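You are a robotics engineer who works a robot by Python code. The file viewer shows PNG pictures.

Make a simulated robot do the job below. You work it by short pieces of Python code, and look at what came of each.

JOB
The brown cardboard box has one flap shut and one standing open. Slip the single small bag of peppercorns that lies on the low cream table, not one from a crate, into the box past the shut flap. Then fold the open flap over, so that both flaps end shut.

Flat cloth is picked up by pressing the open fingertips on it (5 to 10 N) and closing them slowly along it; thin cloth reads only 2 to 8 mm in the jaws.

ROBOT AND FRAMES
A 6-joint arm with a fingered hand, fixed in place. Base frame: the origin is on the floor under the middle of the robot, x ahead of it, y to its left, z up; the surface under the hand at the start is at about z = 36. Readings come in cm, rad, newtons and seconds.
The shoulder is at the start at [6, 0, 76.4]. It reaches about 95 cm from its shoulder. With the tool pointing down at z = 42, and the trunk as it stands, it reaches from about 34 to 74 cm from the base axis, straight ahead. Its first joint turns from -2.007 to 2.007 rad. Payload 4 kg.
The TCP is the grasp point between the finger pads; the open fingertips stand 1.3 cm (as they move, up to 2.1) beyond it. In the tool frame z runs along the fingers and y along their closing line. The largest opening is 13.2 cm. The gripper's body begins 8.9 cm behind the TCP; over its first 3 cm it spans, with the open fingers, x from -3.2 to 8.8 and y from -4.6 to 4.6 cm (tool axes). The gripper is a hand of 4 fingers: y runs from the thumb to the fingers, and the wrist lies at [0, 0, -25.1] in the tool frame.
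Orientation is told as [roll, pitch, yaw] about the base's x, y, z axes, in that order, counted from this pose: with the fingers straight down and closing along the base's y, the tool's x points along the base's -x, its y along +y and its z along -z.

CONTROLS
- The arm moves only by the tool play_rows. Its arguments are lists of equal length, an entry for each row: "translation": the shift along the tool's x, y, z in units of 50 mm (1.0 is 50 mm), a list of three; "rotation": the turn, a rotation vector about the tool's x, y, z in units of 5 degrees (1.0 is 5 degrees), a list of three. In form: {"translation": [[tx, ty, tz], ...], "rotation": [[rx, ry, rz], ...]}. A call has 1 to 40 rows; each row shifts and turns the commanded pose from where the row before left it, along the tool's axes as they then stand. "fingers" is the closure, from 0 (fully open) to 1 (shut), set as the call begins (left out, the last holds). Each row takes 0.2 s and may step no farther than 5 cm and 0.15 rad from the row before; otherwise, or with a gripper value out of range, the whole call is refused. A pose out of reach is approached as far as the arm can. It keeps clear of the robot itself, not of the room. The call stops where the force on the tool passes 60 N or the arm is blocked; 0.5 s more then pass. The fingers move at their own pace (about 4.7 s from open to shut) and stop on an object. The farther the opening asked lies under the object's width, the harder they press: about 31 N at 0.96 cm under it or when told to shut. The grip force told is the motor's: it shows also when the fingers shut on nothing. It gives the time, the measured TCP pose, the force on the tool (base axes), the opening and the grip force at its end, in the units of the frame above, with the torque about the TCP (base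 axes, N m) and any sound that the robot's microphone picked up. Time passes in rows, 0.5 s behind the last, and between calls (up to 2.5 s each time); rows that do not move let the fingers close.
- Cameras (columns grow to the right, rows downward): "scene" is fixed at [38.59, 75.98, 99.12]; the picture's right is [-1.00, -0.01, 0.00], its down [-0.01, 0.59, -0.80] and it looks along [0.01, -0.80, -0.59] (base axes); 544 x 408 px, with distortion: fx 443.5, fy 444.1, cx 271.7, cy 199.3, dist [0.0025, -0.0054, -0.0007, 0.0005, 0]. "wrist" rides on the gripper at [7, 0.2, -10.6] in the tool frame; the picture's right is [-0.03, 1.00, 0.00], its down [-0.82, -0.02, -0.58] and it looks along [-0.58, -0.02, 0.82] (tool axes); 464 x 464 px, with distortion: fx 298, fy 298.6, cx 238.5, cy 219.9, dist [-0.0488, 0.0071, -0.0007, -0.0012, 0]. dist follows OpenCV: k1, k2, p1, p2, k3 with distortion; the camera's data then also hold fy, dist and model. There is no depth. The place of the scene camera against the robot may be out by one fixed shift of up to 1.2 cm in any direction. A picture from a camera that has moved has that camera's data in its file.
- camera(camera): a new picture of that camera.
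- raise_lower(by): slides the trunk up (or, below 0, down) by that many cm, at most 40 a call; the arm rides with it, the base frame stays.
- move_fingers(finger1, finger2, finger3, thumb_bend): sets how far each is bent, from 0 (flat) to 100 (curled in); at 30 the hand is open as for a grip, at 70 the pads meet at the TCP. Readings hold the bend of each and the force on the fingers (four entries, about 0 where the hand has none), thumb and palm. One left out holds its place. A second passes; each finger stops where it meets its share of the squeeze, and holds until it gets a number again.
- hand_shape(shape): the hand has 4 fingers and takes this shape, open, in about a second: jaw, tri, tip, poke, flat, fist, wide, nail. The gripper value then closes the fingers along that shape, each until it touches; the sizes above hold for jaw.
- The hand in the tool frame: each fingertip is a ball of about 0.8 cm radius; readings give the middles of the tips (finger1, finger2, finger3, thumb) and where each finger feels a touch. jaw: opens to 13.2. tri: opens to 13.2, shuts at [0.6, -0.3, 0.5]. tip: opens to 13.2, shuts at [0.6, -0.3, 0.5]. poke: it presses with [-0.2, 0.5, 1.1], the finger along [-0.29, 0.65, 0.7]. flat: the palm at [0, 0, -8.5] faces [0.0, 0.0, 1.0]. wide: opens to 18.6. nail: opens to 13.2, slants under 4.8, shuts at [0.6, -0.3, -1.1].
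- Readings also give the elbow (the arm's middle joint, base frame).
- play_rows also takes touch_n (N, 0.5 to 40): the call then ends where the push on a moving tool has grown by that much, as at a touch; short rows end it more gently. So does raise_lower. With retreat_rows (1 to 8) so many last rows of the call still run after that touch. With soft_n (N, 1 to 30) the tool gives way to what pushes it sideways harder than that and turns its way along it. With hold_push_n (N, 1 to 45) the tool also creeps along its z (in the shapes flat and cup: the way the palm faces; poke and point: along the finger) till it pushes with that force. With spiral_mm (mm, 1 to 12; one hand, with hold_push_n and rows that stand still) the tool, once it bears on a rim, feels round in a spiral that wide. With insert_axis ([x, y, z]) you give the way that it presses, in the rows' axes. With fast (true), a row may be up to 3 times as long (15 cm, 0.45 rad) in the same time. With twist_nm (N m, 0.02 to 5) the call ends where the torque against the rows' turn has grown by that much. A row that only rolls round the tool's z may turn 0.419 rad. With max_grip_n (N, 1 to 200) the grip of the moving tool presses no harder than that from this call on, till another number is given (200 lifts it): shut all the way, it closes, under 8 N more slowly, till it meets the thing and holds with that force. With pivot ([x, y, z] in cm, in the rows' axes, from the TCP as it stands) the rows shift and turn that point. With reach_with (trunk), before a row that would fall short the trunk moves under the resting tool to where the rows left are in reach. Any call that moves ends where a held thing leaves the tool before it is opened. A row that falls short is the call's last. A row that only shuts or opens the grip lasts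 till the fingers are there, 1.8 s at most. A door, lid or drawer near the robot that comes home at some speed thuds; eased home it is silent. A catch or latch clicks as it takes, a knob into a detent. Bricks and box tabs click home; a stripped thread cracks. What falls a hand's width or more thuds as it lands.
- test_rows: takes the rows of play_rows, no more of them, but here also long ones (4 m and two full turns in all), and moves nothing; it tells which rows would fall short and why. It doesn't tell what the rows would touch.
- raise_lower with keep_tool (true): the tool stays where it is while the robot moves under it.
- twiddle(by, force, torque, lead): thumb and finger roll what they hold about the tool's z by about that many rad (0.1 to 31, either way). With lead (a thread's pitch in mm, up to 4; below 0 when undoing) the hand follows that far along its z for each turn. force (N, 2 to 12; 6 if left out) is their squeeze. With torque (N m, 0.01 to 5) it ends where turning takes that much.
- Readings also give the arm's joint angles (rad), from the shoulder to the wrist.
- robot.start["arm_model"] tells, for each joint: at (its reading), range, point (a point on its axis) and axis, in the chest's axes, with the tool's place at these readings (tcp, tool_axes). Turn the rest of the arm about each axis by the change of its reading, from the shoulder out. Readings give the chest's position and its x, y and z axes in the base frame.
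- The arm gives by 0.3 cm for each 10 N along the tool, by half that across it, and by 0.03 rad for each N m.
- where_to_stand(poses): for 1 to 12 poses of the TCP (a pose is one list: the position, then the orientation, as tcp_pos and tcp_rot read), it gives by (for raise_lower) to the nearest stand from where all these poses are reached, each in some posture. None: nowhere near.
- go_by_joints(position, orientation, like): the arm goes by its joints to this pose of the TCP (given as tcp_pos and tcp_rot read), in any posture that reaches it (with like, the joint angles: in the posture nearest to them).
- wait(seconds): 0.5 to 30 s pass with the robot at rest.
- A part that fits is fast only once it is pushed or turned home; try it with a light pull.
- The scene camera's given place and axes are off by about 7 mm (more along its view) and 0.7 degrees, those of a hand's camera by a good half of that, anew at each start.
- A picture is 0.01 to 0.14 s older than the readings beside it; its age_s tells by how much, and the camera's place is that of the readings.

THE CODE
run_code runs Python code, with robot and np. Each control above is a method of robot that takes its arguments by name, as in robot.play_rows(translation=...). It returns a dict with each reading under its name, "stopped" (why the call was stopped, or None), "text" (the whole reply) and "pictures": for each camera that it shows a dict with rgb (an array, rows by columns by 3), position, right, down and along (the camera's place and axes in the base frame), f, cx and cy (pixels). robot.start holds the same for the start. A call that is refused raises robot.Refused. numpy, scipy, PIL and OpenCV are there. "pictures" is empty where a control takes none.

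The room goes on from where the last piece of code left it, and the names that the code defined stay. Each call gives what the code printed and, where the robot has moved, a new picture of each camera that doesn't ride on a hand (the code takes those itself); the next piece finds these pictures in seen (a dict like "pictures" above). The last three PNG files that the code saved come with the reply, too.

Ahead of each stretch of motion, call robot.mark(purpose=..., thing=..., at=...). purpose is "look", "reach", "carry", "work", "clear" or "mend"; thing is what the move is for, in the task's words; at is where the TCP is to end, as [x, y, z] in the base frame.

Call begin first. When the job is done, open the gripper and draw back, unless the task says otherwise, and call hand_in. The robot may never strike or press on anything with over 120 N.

Request:
begin()

```text
The code runs in /workdir/runs/start0.
t: 0.0
tcp_pos: [43.76, -10.62, 70.05]
tcp_rot: [-0.001, 0.001, 0.0]
force: [0.5, -0.3, 0.4]
torque: [0.02, 0.01, 0.01]
grip_width: 13.17
grasp_force: 0.0
shape: jaw
bend: [30.0, 30.0, 30.0, 30.0]
finger forces: [0.0, 0.2, 0.0, 0.0, 0.0, 0.0]
fingertips: [[1.8, 7.47, 0.41], [-1.86, 7.46, 0.52], [-1.75, -7.39, 0.58], [1.84, -7.45, 0.49]]
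joint angles: [0.272, 0.286, 0.0, 2.03, 0.0, 0.827, -1.841]
elbow: [20.39, -3.62, 113.1]
trunk travel left (down, up): [-47.1, 51.9]
chest position: [0.01, -0.05, 76.45]
chest axes: [[1.0, -0.0004, 0.0], [0.0004, 1.0, 0.0], [0.0, 0.0, 1.0]]
at 0 s; pictures: scene
```

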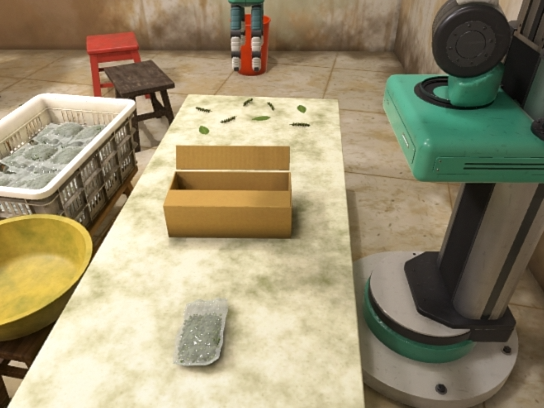

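```python
from PIL import Image
import cv2, json
print({k:v for k,v in robot.start.items() if k not in('pictures',)})
s=robot.camera(camera='scene')
w=robot.camera(camera='wrist')
S=s['pictures']['scene'];W=w['pictures']['wrist']
print({k:v for k,v in S.items() if k!='rgb'})
print({k:v for k,v in W.items() if k!='rgb'})
Image.fromarray(S['rgb']).resize((1632,1224),Image.LANCZOS).save('s.png')
Image.fromarray(W['rgb']).resize((1160,1160),Image.LANCZOS).save('w.png')
```

```text
{'stopped': None, 'text': 't: 0.0\ntcp_pos: [43.76, -10.62, 70.05]\ntcp_rot: [-0.001, 0.001, 0.0]\nforce: [0.5, -0.3, 0.4]\ntorque: [0.02, 0.01, 0.01]\ngrip_width: 13.17\ngrasp_force: 0.0\nshape: jaw\nbend: [30.0, 30.0, 30.0, 30.0]\nfinger forces: [0.0, 0.2, 0.0, 0.0, 0.0, 0.0]\nfingertips: [[1.8, 7.47, 0.41], [-1.86, 7.46, 0.52], [-1.75, -7.39, 0.58], [1.84, -7.45, 0.49]]\njoint angles: [0.272, 0.286, 0.0, 2.03, 0.0, 0.827, -1.841]\nelbow: [20.39, -3.62, 113.1]\ntrunk travel left (down, up): [-47.1, 51.9]\nchest position: [0.01, -0.05, 76.45]\nchest axes: [[1.0, -0.0004, 0.0], [0.0004, 1.0, 0.0], [0.0, 0.0, 1.0]]', 't': 0.0, 'tcp_pos': [43.76, -10.62, 70.05], 'tcp_rot': [-0.001, 0.001, 0.0], 'force': [0.5, -0.3, 0.4], 'torque': [0.02, 0.01, 0.01], 'grip_width': 13.17, 'grasp_force': 0.0, 'shape': 'jaw', 'bend': [30.0, 30.0, 30.0, 30.0], 'finger forces': [0.0, 0.2, 0.0, 0.0, 0.0, 0.0], 'fingertips': [[1.8, 7.47, 0.41], [-1.86, 7.46, 0.52], [-1.75, -7.39, 0.58], [1.84, -7.45, 0.49]], 'joint angles': [0.272, 0.286, 0.0, 2.03, 0.0, 0.827, -1.841], 'elbow': [20.39, -3.62, 113.1], 'trunk travel left (down, up)': [-47.1, 51.9], 'chest position': [0.01, -0.05, 76.45], 'chest axes': [[1.0, -0.0004, 0.0], [0.0004, 1.0, 0.0], [0.0, 0.0, 1.0]], 'arm_model': {'at': [0.27175, 0.28554, 0.0, 2.02929, 0.0, 0.82676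, -1.8422], 'range': [[-1.95477, 1.95477], [-0.31416, 2.70526], [0.0, 0.0], [0.03491, 2.56563], [-2.86234, 2.86234], [-2.00713, 2.00713], [-3.00197, 3.00197]], 'point': [[6.0, 0.0, -10.0], [6.0, 0.0, 0.0], [9.17, -0.88, 11.22], [20.03, -3.91, 36.35], [29.26, -6.48, 32.59], [43.73, -10.51, 18.77], [43.73, -10.51, 11.77]], 'axis': [[0.0, 0.0, -1.0], [0.2684, 0.9633, 0.0], [0.0, 0.0, 0.0], [0.2684, 0.9633, 0.0], [0.7087, -0.1975, -0.6773], [0.2683, 0.9633, -0.0001], [-0.0001, 0.0, -1.0]], 'slides': [False, False, False, False, False, False, False], 'tcp': [43.73, -10.51, -6.37], 'tool_axes': [[-1.0, 0.0003, 0.0001], [0.0003, 1.0, 0.0], [-0.0001, 0.0, -1.0]]}}
{'position': array([38.59, 75.98, 99.12]), 'right': array([-0.9999, -0.0116,  0.    ]), 'down': array([-0.0069,  0.5937, -0.8047]), 'along': array([ 0.0093, -0.8046, -0.5937]), 'f': 443.5, 'cx': 271.7, 'cy': 199.3, 'fy': 444.1, 'dist': array([ 0.0025, -0.0054, -0.0007,  0.0005,  0.    ]), 'model': 'radial', 'age_s': 0.06}
{'position': array([ 36.76, -10.41,  80.59]), 'right': array([2.630e-02, 9.997e-01, 4.000e-04]), 'down': array([ 0.8156, -0.0216,  0.5782]), 'along': array([ 0.578 , -0.0149, -0.8159]), 'f': 298.0, 'cx': 238.5, 'cy': 219.9, 'fy': 298.6, 'dist': array([-0.0488,  0.0071, -0.0007, -0.0012,  0.    ]), 'model': 'radial', 'age_s': 0.035}
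at 0 s; pictures: s.png, w.png
```

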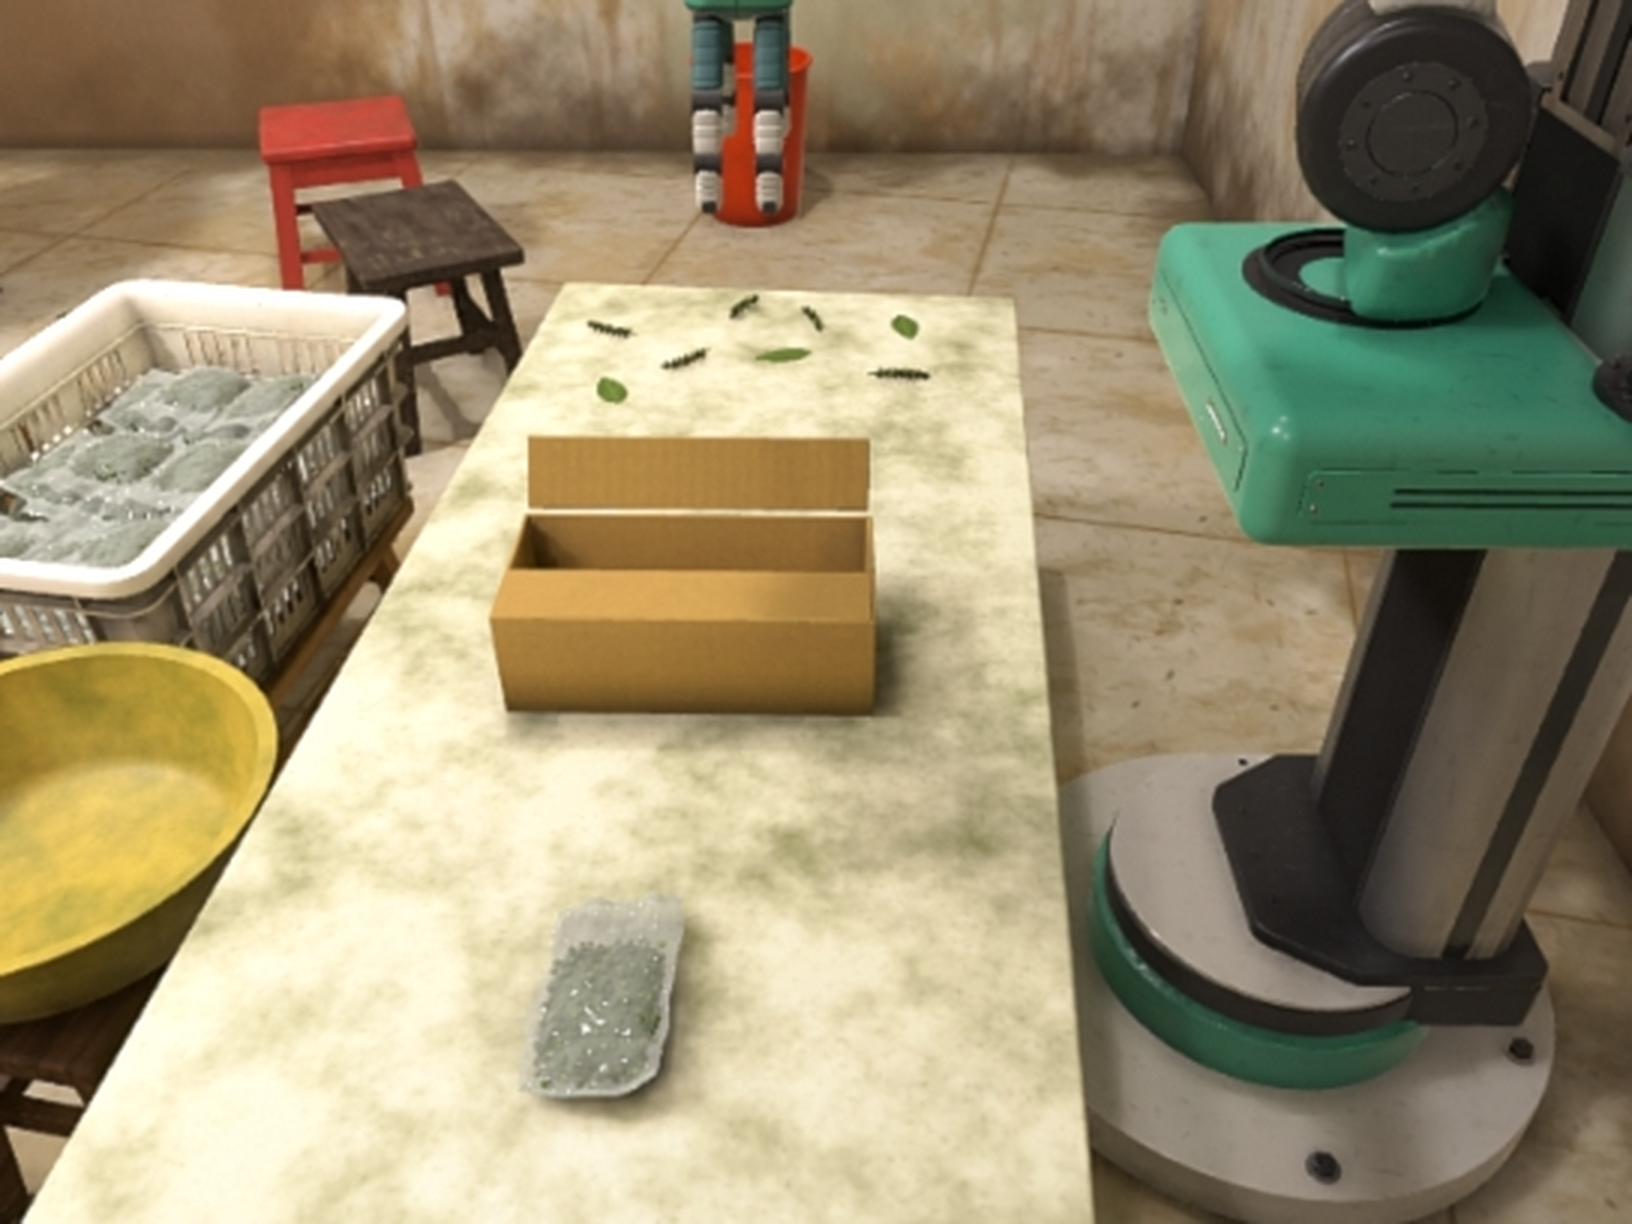

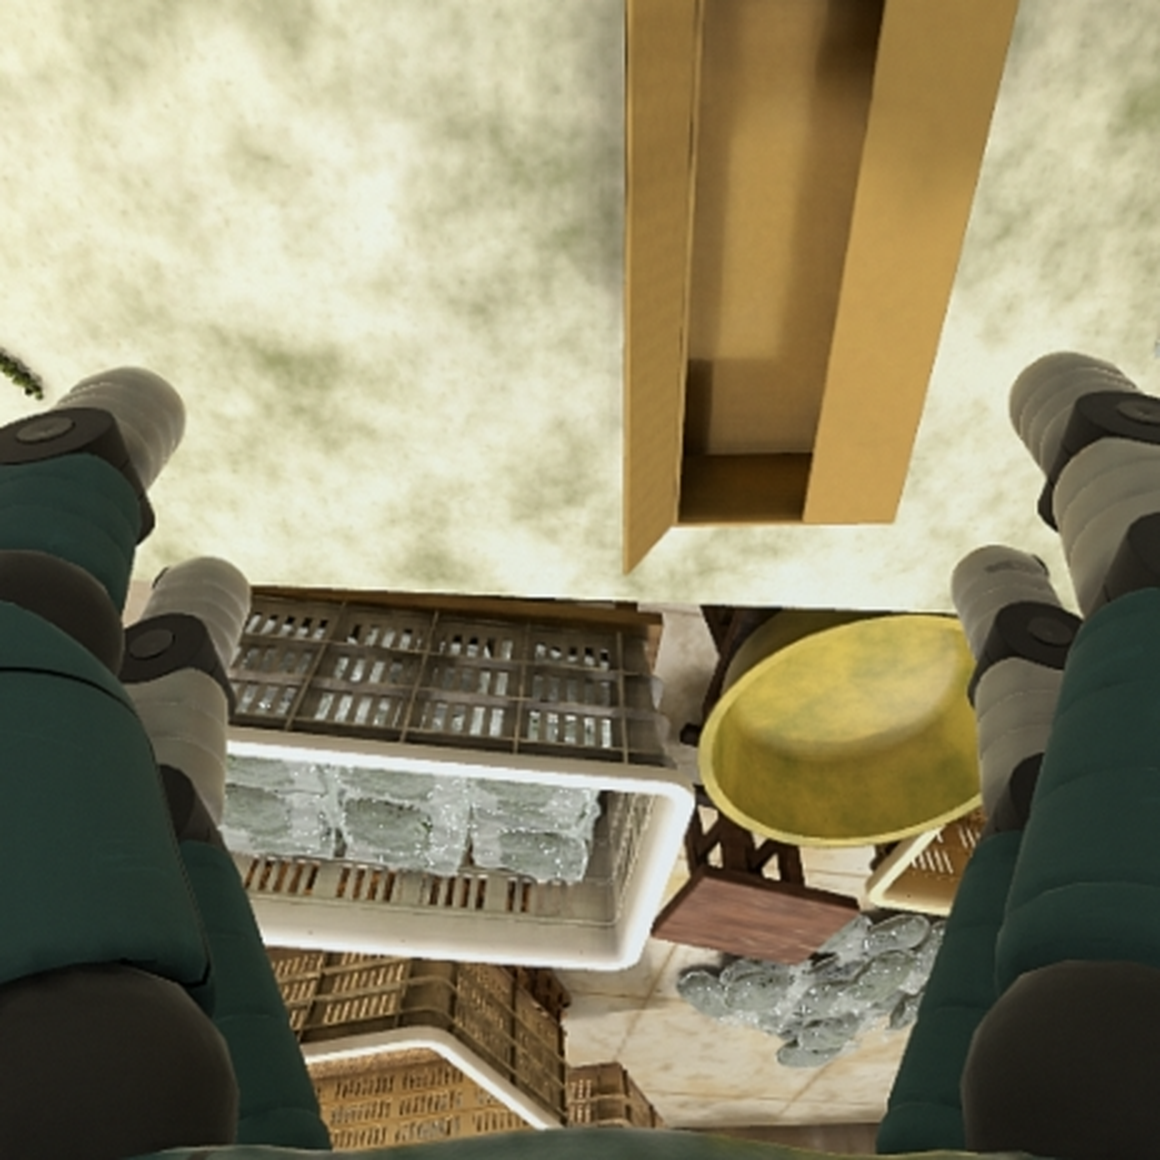

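```python
def K(c): return np.array([[c['f'],0,c['cx']],[0,c['fy'],c['cy']],[0,0,1.]])
def ray(c,u,v):
    p=cv2.undistortPoints(np.array([[[u,v]]],float),K(c),np.array(c['dist'],float))[0,0]
    d=p[0]*np.array(c['right'])+p[1]*np.array(c['down'])+np.array(c['along'])
    return np.array(c['position'],float),d/np.linalg.norm(d)
def onz(c,u,v,z):
    o,d=ray(c,u,v); return o+d*(z-o[2])/d[2]
def onax(c,u,v,ax,val):
    o,d=ray(c,u,v); return o+d*(val-o[ax])/d[ax]
def proj(c,P):
    P=np.atleast_2d(np.array(P,float))-np.array(c['position'])
    R=np.array([c['right'],c['down'],c['along']])
    q=P@R.T
    return cv2.projectPoints(q,np.zeros(3),np.zeros(3),K(c),np.array(c['dist'],float))[0][:,0]
def tri(*obs):
    A=np.zeros((3,3));b=np.zeros(3);rs=[]
    for c,u,v in obs:
        o,d=ray(c,u,v);M=np.eye(3)-np.outer(d,d);A+=M;b+=M@o;rs.append((o,M))
    p=np.linalg.solve(A,b)
    return p,[round(float(np.linalg.norm(M@(p-o))),2) for o,M in rs]
def crop(c,x0,y0,x1,y1,k,name):
    Image.fromarray(c['rgb'][y0:y1,x0:x1]).resize(((x1-x0)*k,(y1-y0)*k),Image.BICUBIC).save(name)
np.set_printoptions(precision=2,suppress=True)
s3=lambda u,v:((u+.5)/3-.5,(v+.5)/3-.5)
w25=lambda u,v:((u+.5)/2.5-.5,(v+.5)/2.5-.5)
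S0,W0=S,W
for n,a,b in [('flap top far',(528,436),(626,574)),('hinge far open',(528,514),(676,526)),('shut hinge far',(491,618),(895,522)),('shut edge far',(509,570),(804,521))]:
    print(n,*tri((S,*s3(*a)),(W,*w25(*b))))
for n,a in [('box bottom far',(507,710)),('box bottom near',(872,714)),('bag1',(560,905)),('bag2',(682,897)),('bag3',(655,1085)),('bag4',(522,1092)),('tab',(565,284)),('tab',(1015,298)),('tab',(1093,1220)),('tab',(25,1220))]:
    print(n,onz(S,*s3(*a),36))
print(onz(W,*w25(250,587),36),onz(W,*w25(950,611),36))
crop(S,150,130,310,250,8,'a.png');crop(S,160,285,250,380,12,'b.png')
```

```text
flap top far [60.37 -9.58 50.31] [0.52, 0.52]
hinge far open [60.5  -6.58 45.55] [0.41, 0.41]
shut hinge far [60.63  5.98 45.45] [0.42, 0.42]
shut edge far [60.41  0.68 45.57] [0.47, 0.47]
box bottom far [61.62  4.12 36.  ]
box bottom near [35.42  4.24 36.  ]
bag1 [54.83 22.   36.  ]
bag2 [47.45 21.29 36.  ]
bag3 [47.69 34.27 36.  ]
bag4 [54.73 34.78 36.  ]
tab [ 69.81 -71.44  36.  ]
tab [ 17.38 -68.04  36.  ]
tab [25.44 41.45 36.  ]
tab [77.76 42.12 36.  ]
[ 71.08 -37.92  36.  ] [74.94 16.48 36.  ]
at 0 s; pictures: a.png, b.png
```

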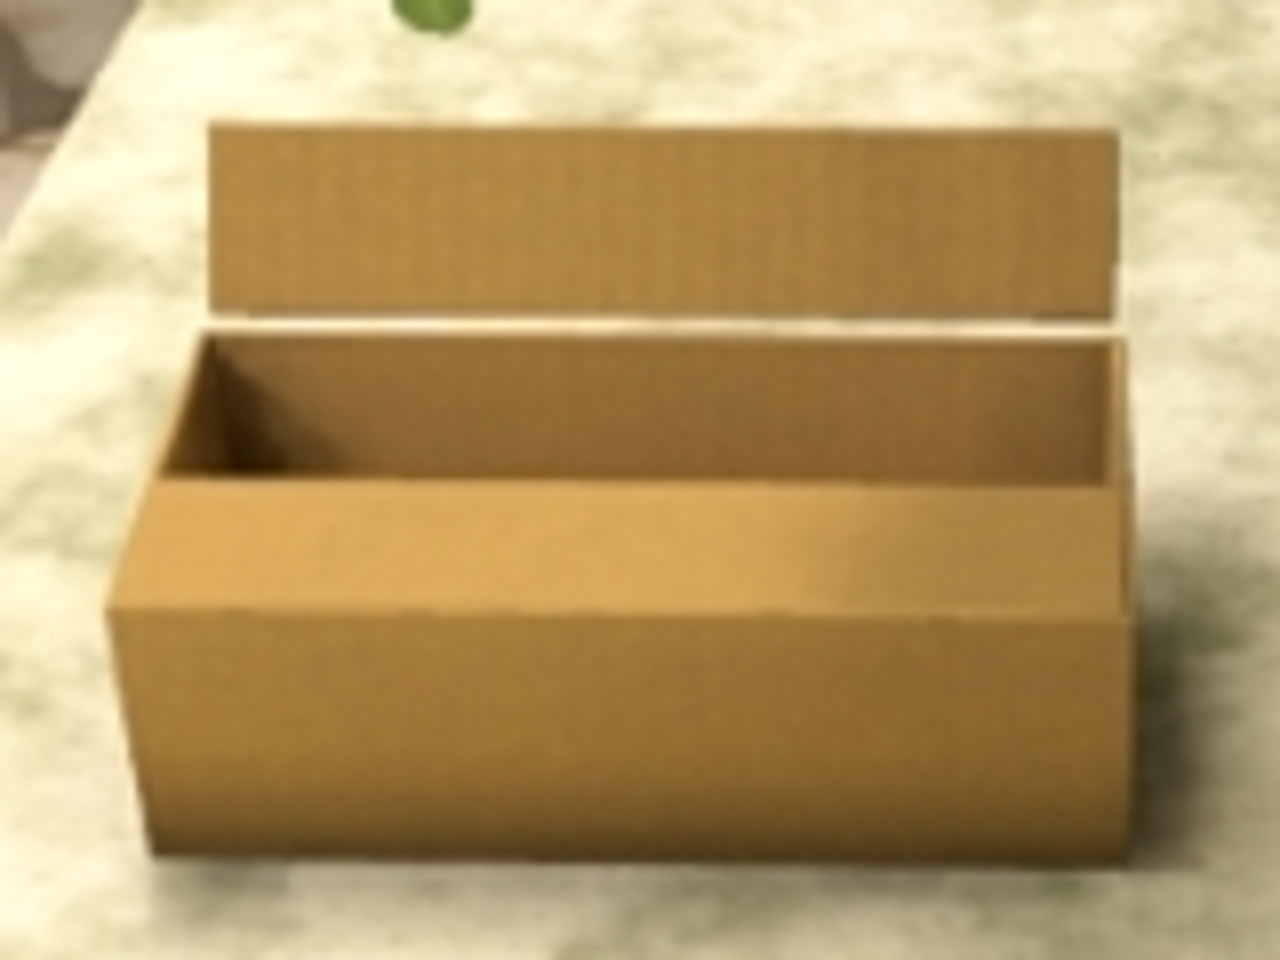

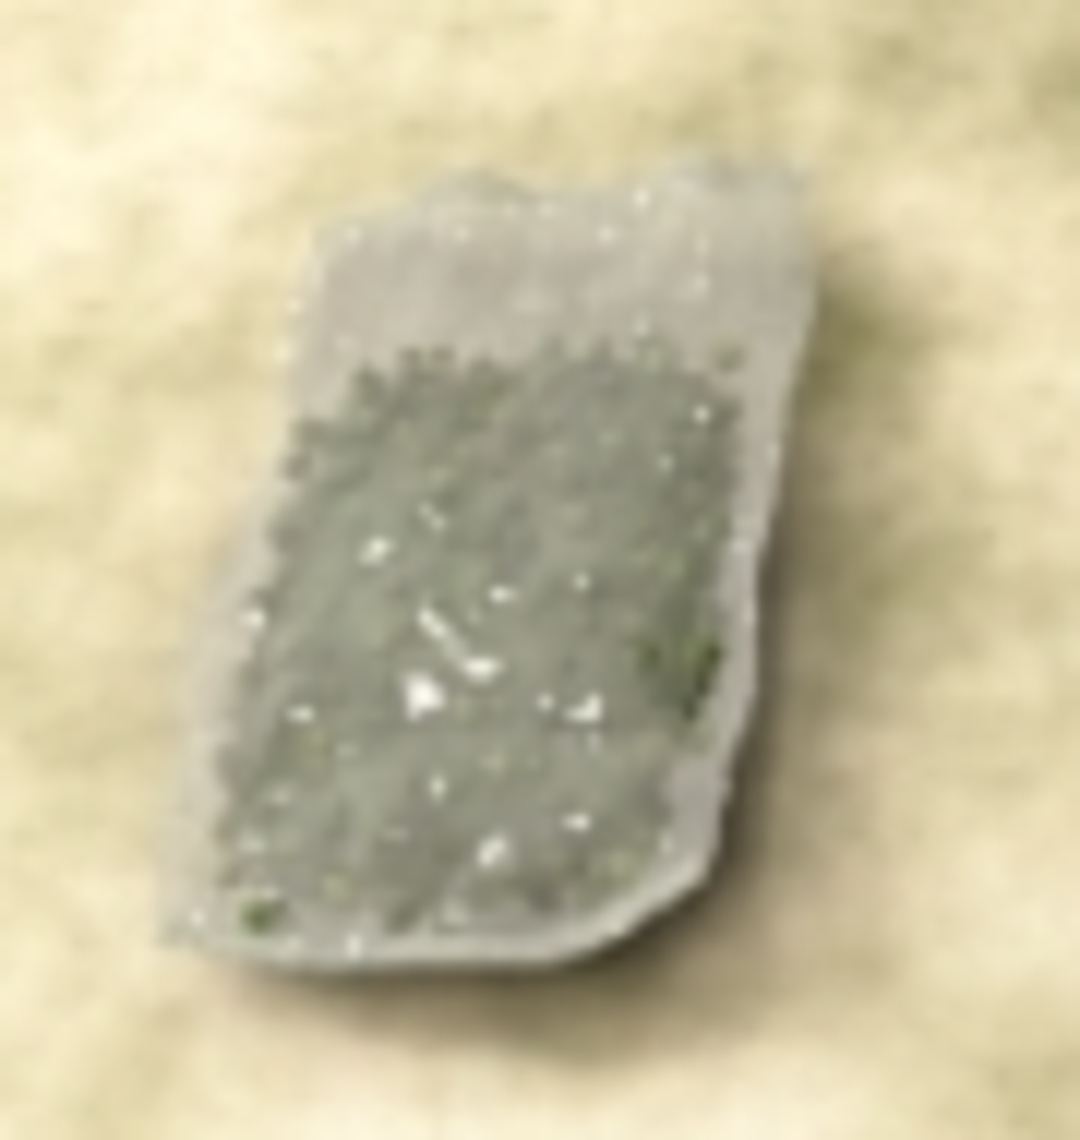

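```python
from scipy.spatial.transform import Rotation as Rot, Slerp
R0=np.diag([-1.,1,-1])
def Rof(rpy): return Rot.from_euler('xyz',rpy).as_matrix()@R0
def rpyof(R): return Rot.from_matrix(R@R0.T).as_euler('xyz')
last=robot.start
def cur(): return np.array(last['tcp_pos'],float),Rof(last['tcp_rot'])
def rows_from(poses,start=None):
    p,R=start if start is not None else cur()
    T=[];Q=[]
    for p2,R2 in poses:
        T.append((R.T@(np.array(p2)-p)/5).tolist())
        Q.append((np.degrees(Rot.from_matrix(R.T@R2).as_rotvec())/5).tolist())
        p,R=np.array(p2,float),R2
    return T,Q
def seg(p1,R1,p2,R2,step=2.5,rstep=0.09,ease=True,n=None):
    p1=np.array(p1,float);p2=np.array(p2,float)
    rv=Rot.from_matrix(R1.T@R2).as_rotvec()
    if n is None: n=max(2,int(np.ceil(max(np.linalg.norm(p2-p1)/step,np.linalg.norm(rv)/rstep))))
    out=[]
    for i in range(1,n+1):
        s=i/n
        if ease: s=0.3*s+0.7*(3*s*s-2*s**3)
        out.append((p1+(p2-p1)*s,R1@Rot.from_rotvec(rv*s).as_matrix()))
    return out
def show(r):
    print(r['text'])
def play(poses,**kw):
    global last
    T,Q=rows_from(poses)
    last=robot.play_rows(translation=T,rotation=Q,**kw); show(last); return last
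def go(p,R,step=2.5,rstep=0.09,ease=True,n=None,**kw):
    return play(seg(*cur(),p,R,step,rstep,ease,n),**kw)
def wr(name='w.png'):
    c=robot.camera(camera='wrist')['pictures']['wrist']
    Image.fromarray(c['rgb']).resize((1160,1160),Image.LANCZOS).save(name); return c
def sc(): return robot.camera(camera='scene')['pictures']['scene']
p,R=cur()
tips=np.array(last['fingertips'])@R.T+p
print((proj(S0,tips)+.5)*3-.5, (proj(W0,tips)+.5)*2.5-.5)
robot.mark(purpose='reach',thing='small bag of peppercorns',at=[49.5,27.5,54])
go([46,4,64],Rof([0,0,0]))
W1=wr('w1.png');S1=sc();L1=last
go([49.5,27.5,54],Rof([0,0,0]))
W2=wr('w2.png');S2=sc();L2=last
```

```text
[[775.97 216.74]
 [716.12 218.25]
 [733.   141.56]
 [784.22 140.11]] [[1052.12  411.27]
 [ 987.48  585.38]
 [ 215.47  595.64]
 [ 140.77  429.  ]]
t: 1.9
tcp_pos: [45.8, 4.29, 63.82]
tcp_rot: [-0.002, 0.001, 0.0]
force: [-0.4, -0.9, -0.3]
torque: [-0.01, 0.02, 0.01]
grip_width: 13.17
grasp_force: 0.0
shape: jaw
bend: [30.0, 30.0, 30.0, 30.0]
finger forces: [0.1, 0.0, 0.0, 0.0, 0.1, 0.0]
fingertips: [[1.8, 7.47, 0.41], [-1.86, 7.46, 0.52], [-1.75, -7.39, 0.58], [1.84, -7.45, 0.49]]
joint angles: [-0.108, 0.408, 0.0, 2.084, -0.002, 0.651, -1.461]
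elbow: [24.82, 1.78, 110.81]
joints allow a turn about the tool's z of: [4.363, -1.571]
trunk travel left (down, up): [-47.1, 51.9]
chest position: [0.01, -0.05, 76.45]
chest axes: [[1.0, 0.0, 0.0], [0.0, 1.0, 0.0], [0.0, 0.0, 1.0]]
t: 4.5
tcp_pos: [49.72, 27.41, 54.36]
tcp_rot: [-0.002, 0.001, -0.002]
force: [-0.1, 0.2, 0.1]
torque: [0.0, -0.03, -0.04]
grip_width: 13.17
grasp_force: 0.0
shape: jaw
bend: [30.0, 30.0, 30.0, 30.0]
finger forces: [0.0, 0.0, 0.0, 0.0, 0.0, 0.1]
fingertips: [[1.8, 7.47, 0.41], [-1.86, 7.46, 0.52], [-1.75, -7.39, 0.58], [1.84, -7.45, 0.49]]
joint angles: [-0.56, 0.796, 0.0, 1.695, -0.002, 0.651, -1.009]
elbow: [31.66, 16.13, 101.03]
joints allow a turn about the tool's z of: [4.014, -1.92]
trunk travel left (down, up): [-47.1, 51.9]
chest position: [0.01, -0.05, 76.45]
chest axes: [[1.0, 0.0, 0.0], [0.0, 1.0, 0.0], [0.0, 0.0, 1.0]]
at 5 s; pictures: scene, w1.png, w2.png
```

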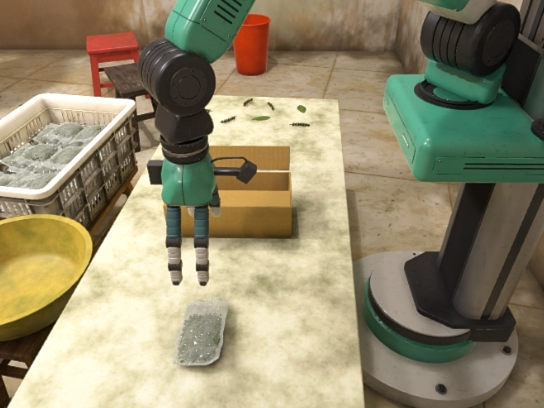

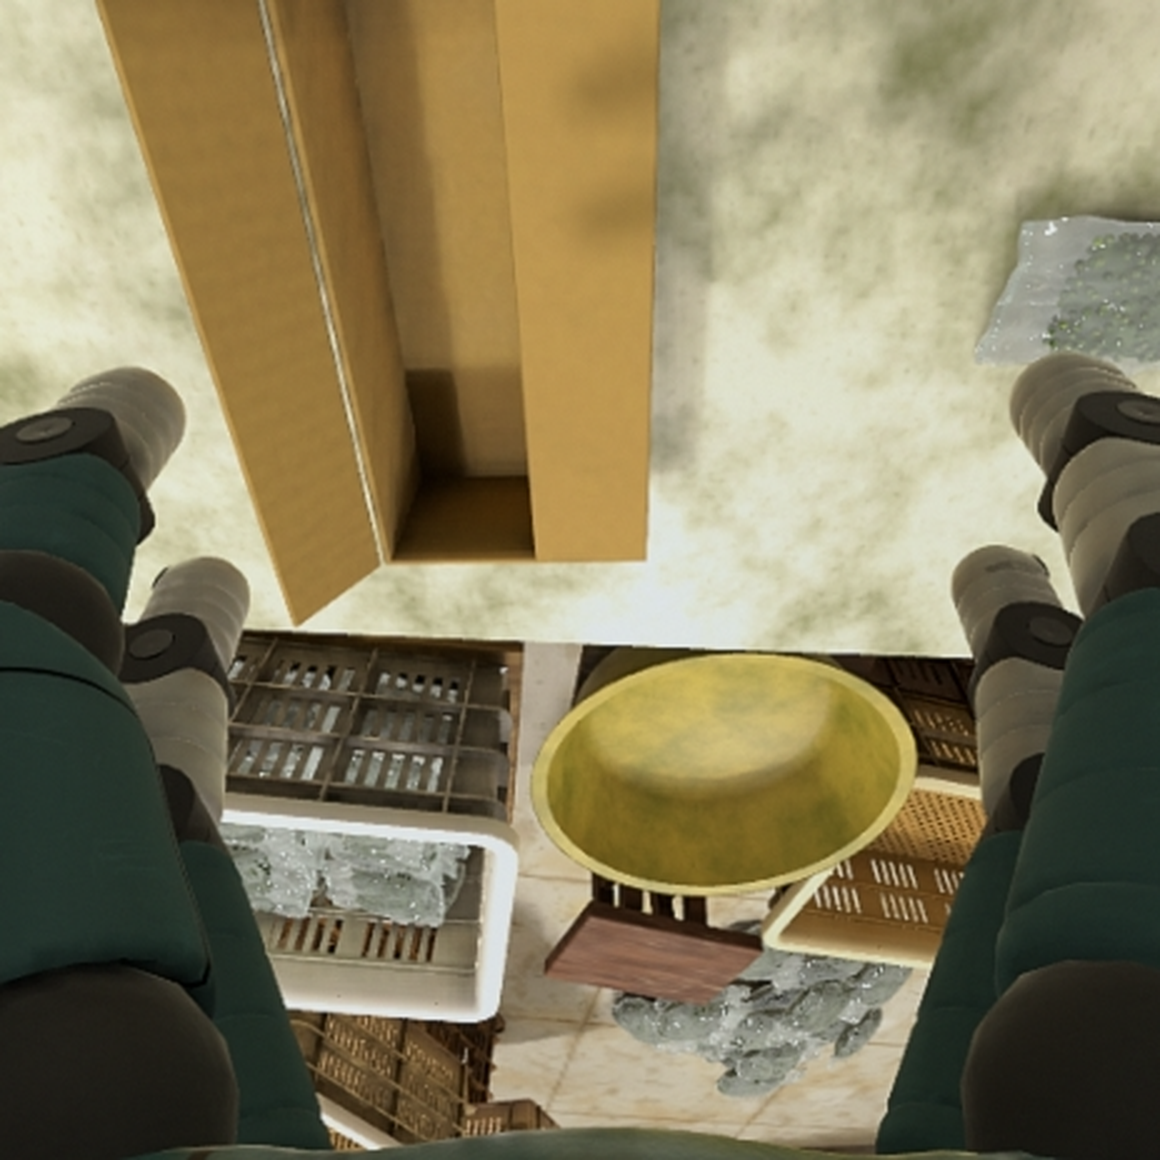

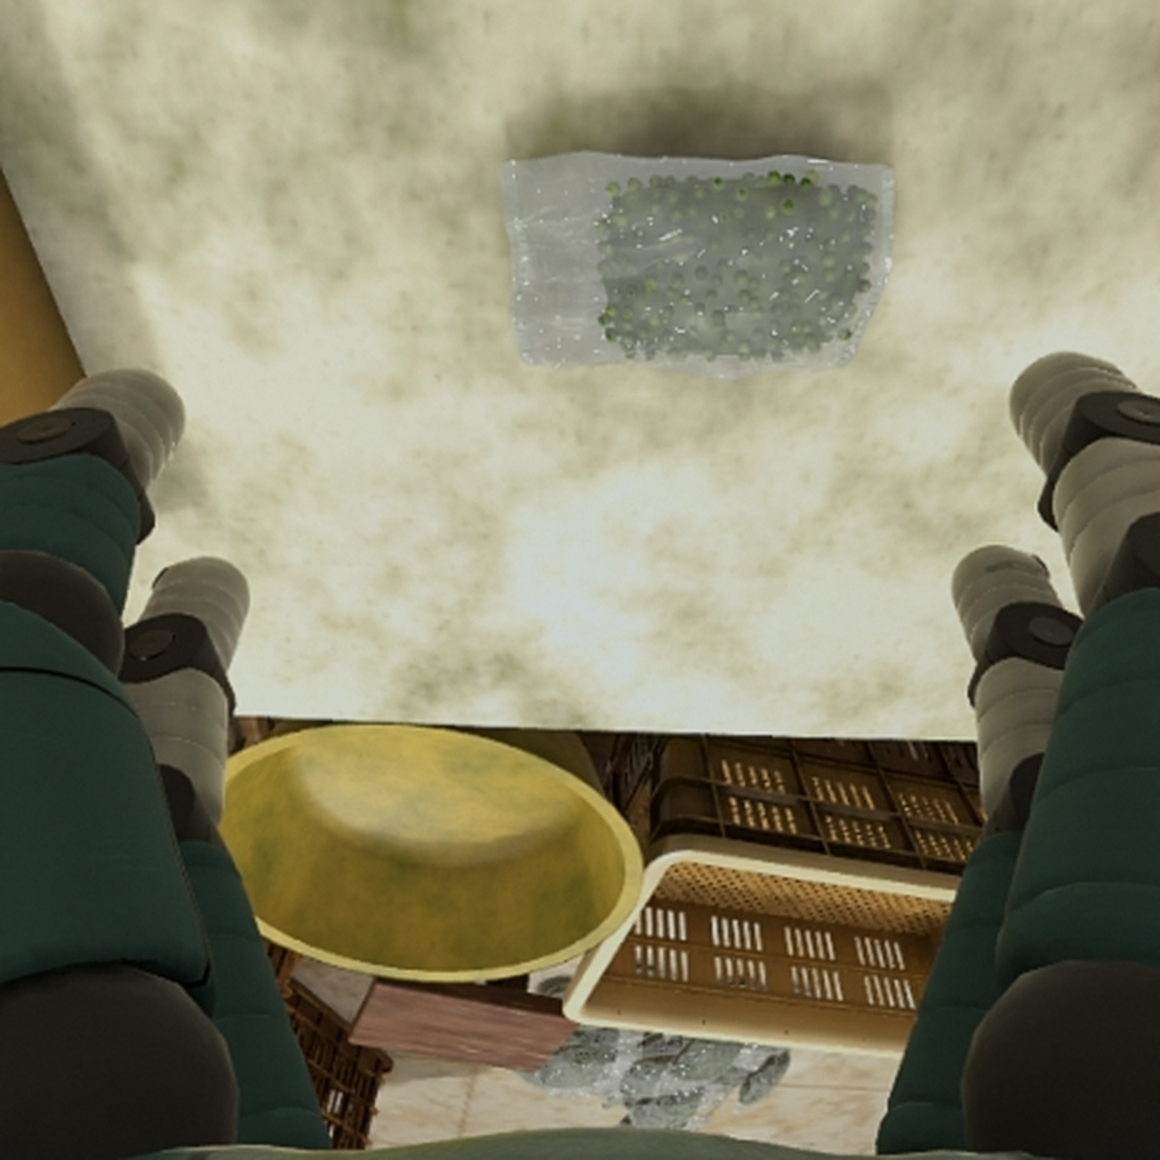

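```python
for n,a,b,c in [('flap top far',(528,436),(626,574),(297,627)),('hinge far open',(526,514),(676,526),(386,563)),('shut hinge far',(491,618),(895,522),(646,560)),('shut edge far',(509,570),(804,521),(536,559))]:
    print(n,*tri((W1,*w25(*c)),(W0,*w25(*b))))
print('bag tail near',*tri((W1,*w25(1022,221)),(W2,*w25(502,161))))
print('bag tail far',*tri((W1,*w25(975,358)),(W2,*w25(522,364))))
print('green',*tri((W1,*w25(1100,243)),(W2,*w25(612,188))))
print('green',*tri((W1,*w25(1054,330)),(W2,*w25(607,315))))
for uv in [(502,161),(522,364),(848,366),(893,168),(890,260),(600,180),(600,330),(730,377),(730,158),(730,175),(730,358),(875,240)]:
    print(uv,onz(W2,*w25(*uv),37.3))
crop(W2,185,30,375,165,7,'a.png');crop(S2,140,140,260,300,8,'b.png');crop(W1,370,70,464,160,10,'c.png')
```

```text
flap top far [60.22 -9.5  49.66] [0.01, 0.01]
hinge far open [60.15 -6.53 45.2 ] [0.08, 0.08]
shut hinge far [60.5   6.2  44.82] [0.05, 0.05]
shut edge far [60.16  0.82 45.02] [0.04, 0.04]
bag tail near [46.43 24.28 37.29] [0.09, 0.09]
bag tail far [53.74 24.27 36.27] [0.05, 0.05]
green [47.24 27.91 38.1 ] [0.11, 0.11]
green [51.82 27.68 36.98] [0.12, 0.12]
(502, 161) [46.34 24.29 37.3 ]
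(522, 364) [53.4  24.39 37.3 ]
(848, 366) [53.75 36.96 37.3 ]
(893, 168) [46.79 37.38 37.3 ]
(890, 260) [49.79 37.84 37.3 ]
(600, 180) [47.   27.53 37.3 ]
(600, 330) [52.15 27.41 37.3 ]
(730, 377) [54.12 32.41 37.3 ]
(730, 158) [46.42 31.87 37.3 ]
(730, 175) [46.94 31.9  37.3 ]
(730, 358) [53.35 32.36 37.3 ]
(875, 240) [49.1  37.17 37.3 ]
at 5 s; pictures: a.png, b.png, c.png
```

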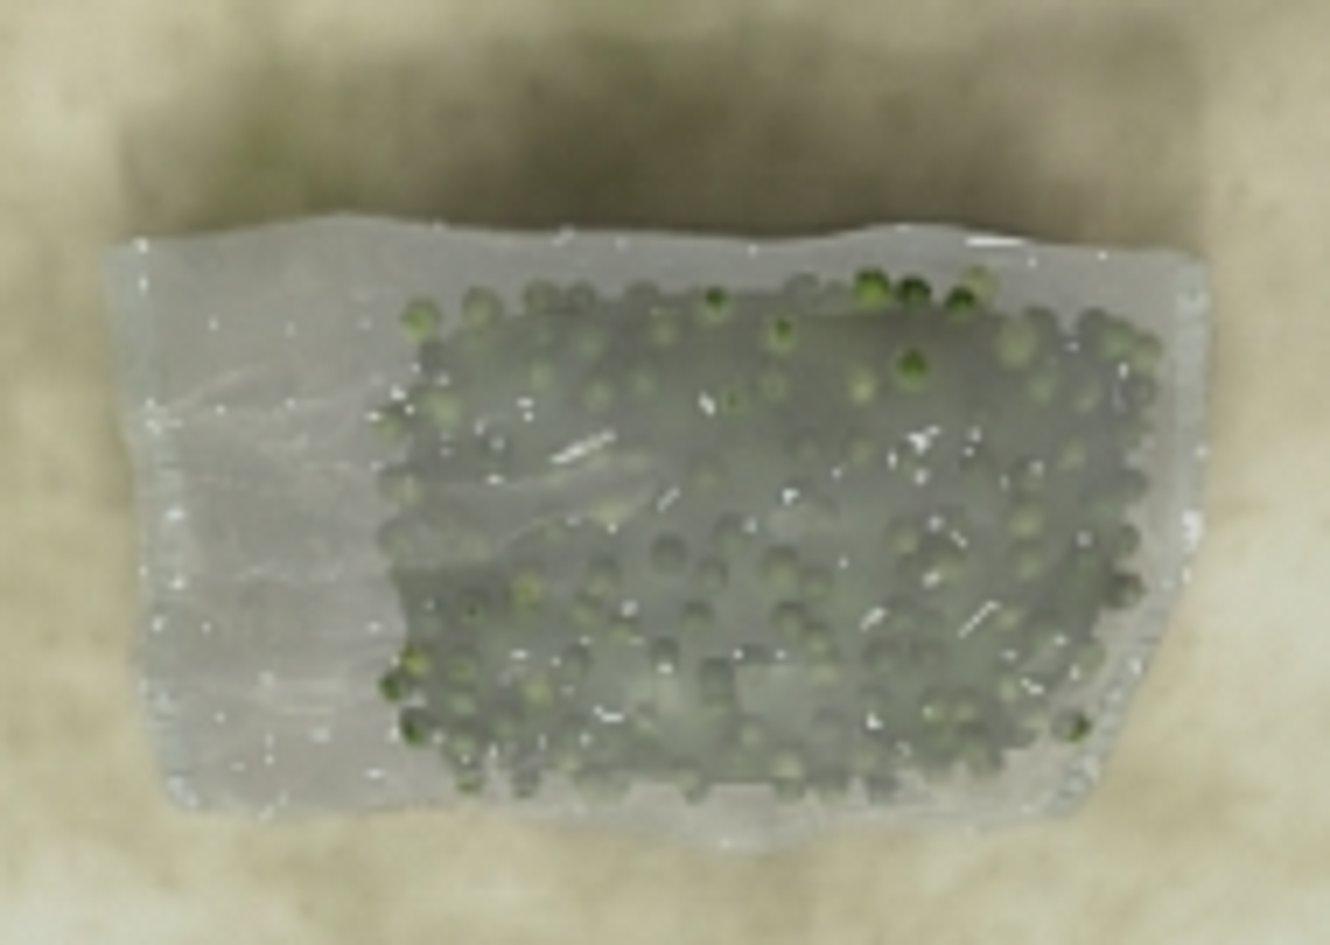

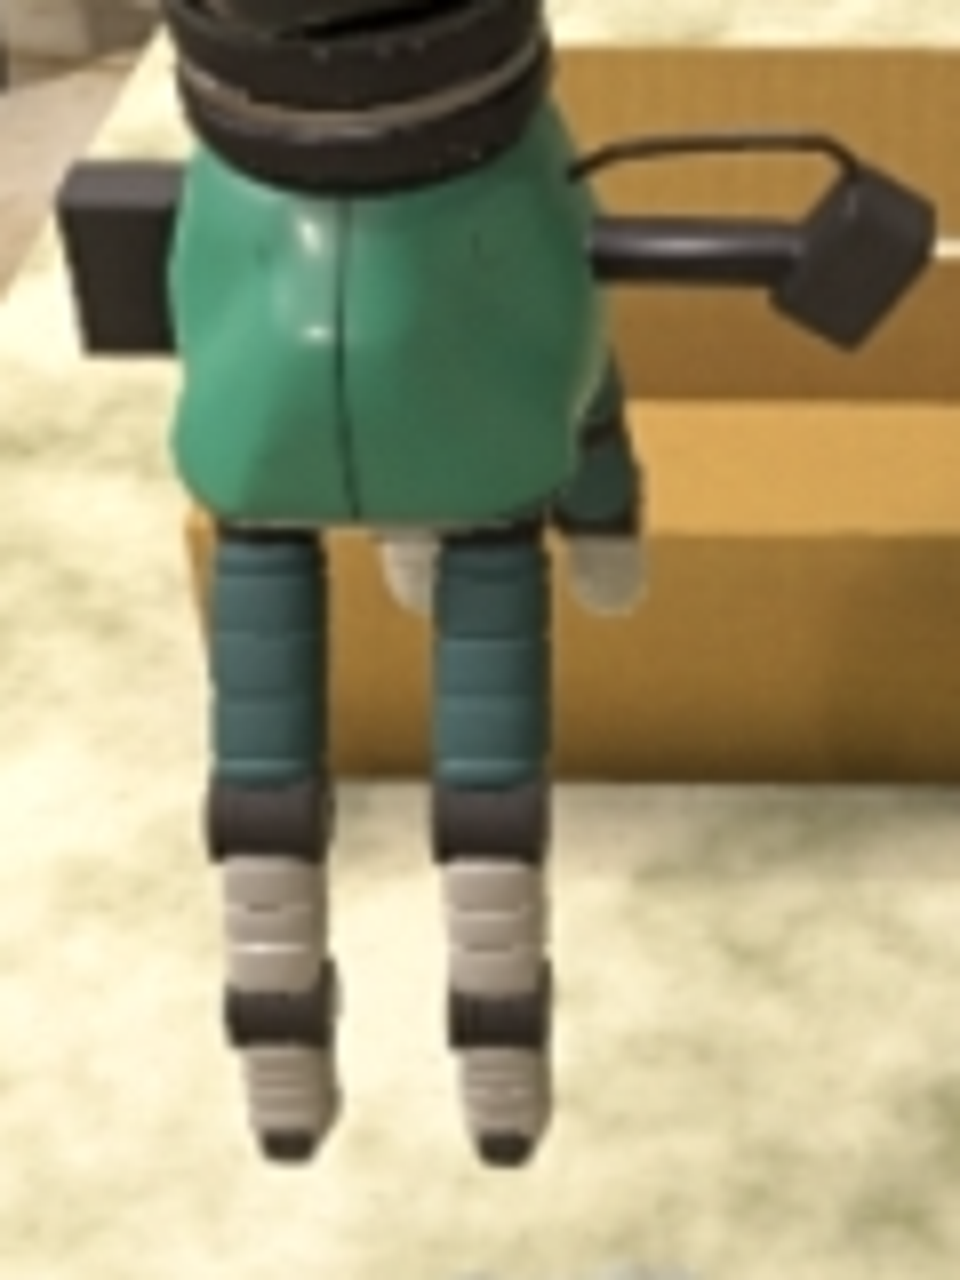

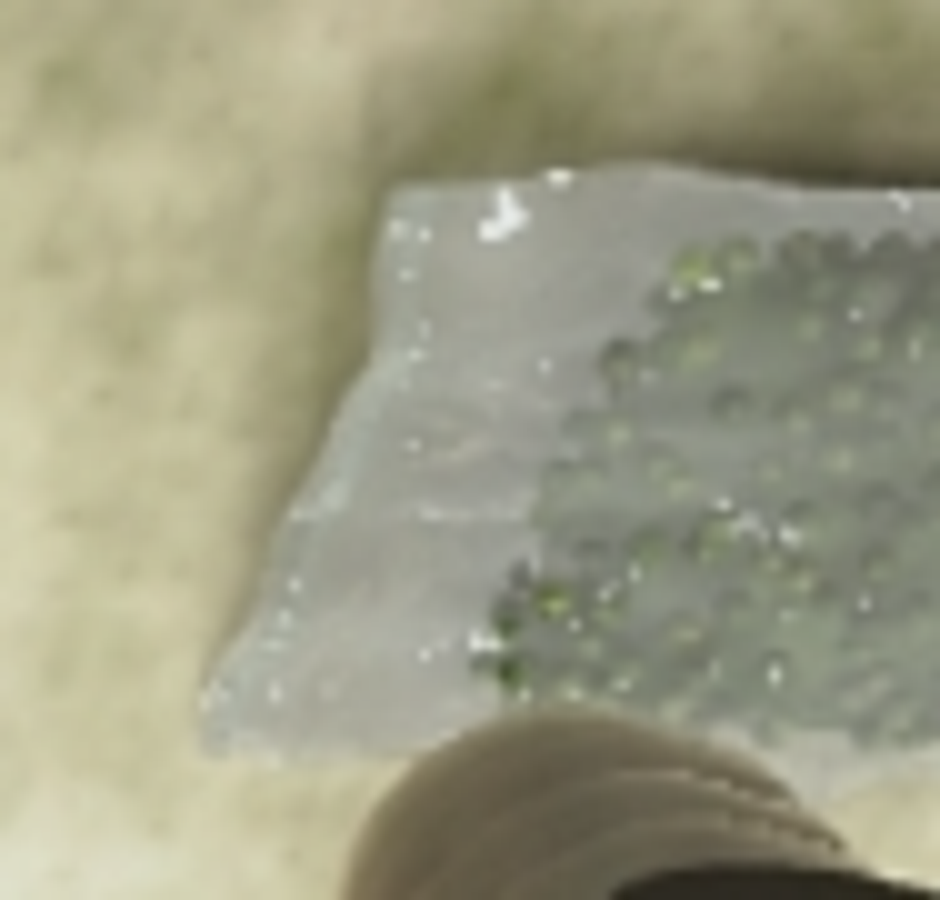

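```python
from scipy.optimize import least_squares
def cr(x0,y0,k): return lambda u,v:(x0+(u+.5)/k-.5,y0+(v+.5)/k-.5)
sb=cr(160,285,12);wa=cr(185,30,7);wc=cr(370,70,10);sa=cr(150,130,8);s2b=cr(140,140,8)
obs={
'tn':[('S',sb(808,165)),('W2',wa(103,250)),('W1',wc(388,188))],
'tf':[('S',sb(318,232)),('W2',wa(172,810)),('W1',wc(200,745))],
'bf':[('S',sb(165,938)),('W2',wa(1080,815))],
'bn':[('S',sb(705,880)),('W2',wa(1210,260))],
'g1':[('S',sb(260,912)),('W2',wa(1075,725))],
'g2':[('S',sb(652,660)),('W2',wa(912,363))],
'g3':[('S',sb(728,358)),('W2',wa(420,318)),('W1',wc(695,272))],
'g4':[('W2',wa(412,660)),('W1',wc(550,600))],
'g5':[('W2',wa(413,728)),('W1',wc(505,668))],
'flapF':[('S',sa(209,124)),('W0',w25(626,574)),('W1',w25(297,627))],
'shutE':[('S',sa(157,478)),('W0',w25(804,521)),('W1',w25(536,559))],
}
names=list(obs)
def adj(c,d):
    Rc=np.array([c['right'],c['down'],c['along']]).T
    Rn=Rc@Rot.from_rotvec(d[3:]).as_matrix()
    o=dict(c);o['position']=np.array(c['position'])+Rc@d[:3];o['right'],o['down'],o['along']=Rn.T
    return o
def tipsof(L): return np.array(L['fingertips'])@Rof(L['tcp_rot']).T+np.array(L['tcp_pos'])
def boxpt(b,sx,sy,top,inset=0):
    cx,cy,yaw,Lx,Wy,z0,z1=b
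    v=np.array([sx*(Lx/2-inset),sy*(Wy/2-inset)]);c,s=np.cos(yaw),np.sin(yaw)
    return np.array([cx+c*v[0]-s*v[1],cy+s*v[0]+c*v[1],z1 if top else z0+inset])
bobs=[('S',sa(106,606),(1,1,1)),('S',sa(1136,616),(-1,1,1)),('S',sa(153,856),(1,1,0)),('S',sa(1128,865),(-1,1,0)),('S',sa(203,329),(1,-1,1)),('S',sa(1127,338),(-1,-1,1)),
('W0',w25(676,527),(1,-1,1)),('W0',w25(895,523),(1,1,1)),('W1',w25(386,563),(1,-1,1)),('W1',w25(646,561),(1,1,1)),('W1',w25(420,478),(1,-1,0,0.3))]
def cams(x): return {'S':adj(S0,x[:6]),'W0':adj(W0,x[6:12]),'W1':adj(W1,x[6:12]),'W2':adj(W2,x[6:12])}
def res(x):
    C=cams(x);r=[]
    r+=list(x[:3]/0.8)+list(x[3:6]/0.010)+list(x[6:9]/0.3)+list(x[9:12]/0.006)
    b=x[12:19]
    for cn,uv,a in bobs: r+=list((proj(C[cn],boxpt(b,*a))[0]-uv)/0.6)
    for i,n in enumerate(names):
        for cn,uv in obs[n]: r+=list((proj(C[cn],x[19+3*i:22+3*i])[0]-uv)/0.8)
    t=tipsof(L2);t0=tipsof(robot.start)
    for P,uv in [(t[0],s2b(505,1118)),(t[1],s2b(290,1116)),(t[3],s2b(607,577)),(t0[0],s3(769,200)),(t0[1],s3(708,200))]:
        r+=list((proj(C['S'],P)[0]-uv)/1.0)
    return np.array(r)
C0=cams(np.zeros(12))
x0=np.r_[np.zeros(12),[48,0,0,25,12.6,36,45],np.concatenate([tri(*[(C0[cn],*uv) for cn,uv in obs[n]])[0] for n in names])]
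sol=least_squares(res,x0);x=sol.x
sd=np.sqrt(np.diag(np.linalg.inv(sol.jac.T@sol.jac)))
print(x[:3],np.degrees(x[3:6]),x[6:9],np.degrees(x[9:12]));print('box',x[12:19],np.degrees(x[14]),sd[12:19])
for i,n in enumerate(names): print(n,x[19+3*i:22+3*i],sd[19+3*i:22+3*i])
print(sol.fun)
dS,dW,BOX=x[:6],x[6:12],x[12:19]
```

```text
[ 0.36  0.99 -0.32] [-0.06  0.14 -0.04] [-0.1   0.11  0.26] [ 0.11  0.38 -0.15]
box [47.69  0.03 -0.01 25.77 12.81 36.49 44.74] -0.35181785321654846 [0.14 0.29 0.01 0.15 0.09 0.27 0.23]
tn [46.57 24.21 37.56] [0.13 0.26 0.29]
tf [53.91 24.4  36.29] [0.15 0.27 0.31]
bf [53.73 36.91 37.49] [0.16 0.24 0.34]
bn [46.67 36.86 38.8 ] [0.13 0.23 0.32]
g1 [52.47 36.6  37.58] [0.15 0.24 0.34]
g2 [47.73 33.59 38.83] [0.13 0.24 0.33]
g3 [47.34 27.95 37.97] [0.13 0.25 0.3 ]
g4 [51.52 27.82 37.42] [0.16 0.26 0.35]
g5 [52.59 27.83 36.92] [0.16 0.27 0.36]
flapF [60.36 -9.33 49.54] [0.18 0.29 0.25]
shutE [60.34  0.98 44.82] [0.17 0.29 0.27]
[ 0.45  1.24 -0.41 -0.11  0.25 -0.07 -0.33  0.35  0.86  0.31  1.1  -0.44
  0.11 -0.32  0.08  0.09 -0.3  -0.53 -0.13  0.14  0.28 -0.51  0.05 -0.34
 -1.67 -1.12 -0.23 -0.47  0.36  0.67  0.4   0.2   1.61  0.16  0.06  0.94
 -0.69 -0.11  0.52  0.43  0.19  0.45 -0.36 -0.21  0.25  0.54 -0.19 -0.07
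  0.02 -0.12 -0.09 -0.01 -0.   -0.04  0.4   0.13 -0.03  0.24 -0.19 -0.03
  0.   -0.09  0.03  0.09 -0.1   0.27  0.11 -0.35  0.   -0.07 -0.    0.1
  0.   -0.1  -0.    0.13 -0.24  0.05  0.22  0.27 -0.22 -0.32  0.31 -0.03
 -0.32 -0.1   0.32  0.24  0.03 -0.29  0.17  0.2   0.08 -0.13 -0.58  0.11
 -0.13  0.59]
at 5 s; pictures: none, as the robot has not moved
```

```python
robot.mark(purpose='reach',thing='small bag of peppercorns',at=[50.5,30.85,37.3])
last=robot.hand_shape(shape='wide');show(last)
go([50.5,30.85,40.0],Rof([0,0,0]),step=1.8,fingers=0.18)
W3=adj(wr('w3.png'),dW);S3=adj(sc(),dS);L3=last
crop(S3,140,230,280,390,7,'b.png')
```

```text
t: 5.4
tcp_pos: [49.71, 27.39, 54.36]
tcp_rot: [-0.001, 0.001, 0.0]
force: [-0.4, -0.3, -0.1]
torque: [-0.01, -0.02, -0.01]
grip_width: 18.37
grasp_force: 0.1
shape: wide
bend: [3.0, 3.0, 3.0, 0.0]
finger forces: [0.0, 0.0, 0.1, 0.1, 0.0, 0.0]
fingertips: [[1.83, 10.11, -1.21], [-1.77, 10.12, -1.24], [-1.8, -10.12, -1.2], [1.77, -9.94, -1.4]]
joint angles: [-0.559, 0.796, 0.0, 1.696, 0.0, 0.649, -1.011]
elbow: [31.66, 16.13, 101.03]
trunk travel left (down, up): [-47.1, 51.9]
chest position: [0.01, -0.05, 76.45]
chest axes: [[1.0, 0.0, 0.0], [0.0, 1.0, 0.0], [0.0, 0.0, 1.0]]
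t: 7.6
tcp_pos: [50.5, 30.78, 39.82]
tcp_rot: [-0.002, 0.003, 0.0]
force: [0.6, 0.5, -0.4]
torque: [0.04, 0.02, 0.0]
grip_width: 15.3
grasp_force: 0.2
shape: wide
bend: [21.0, 21.0, 21.0, 14.0]
finger forces: [0.1, 0.0, 0.0, 0.0, 0.1, 0.0]
fingertips: [[1.8, 8.41, -0.1], [-1.88, 8.36, -0.1], [-1.85, -8.41, -0.12], [1.81, -8.44, -0.11]]
joint angles: [-0.606, 1.126, 0.0, 1.529, 0.0, 0.487, -0.963]
elbow: [36.28, 20.64, 90.07]
joints allow a turn about the tool's z of: [3.84, -1.92]
trunk travel left (down, up): [-47.1, 51.9]
chest position: [0.01, -0.05, 76.45]
chest axes: [[1.0, 0.0, -0.0001], [0.0, 1.0, 0.0], [0.0001, 0.0, 1.0]]
at 8 s; pictures: scene, w3.png, b.png
```

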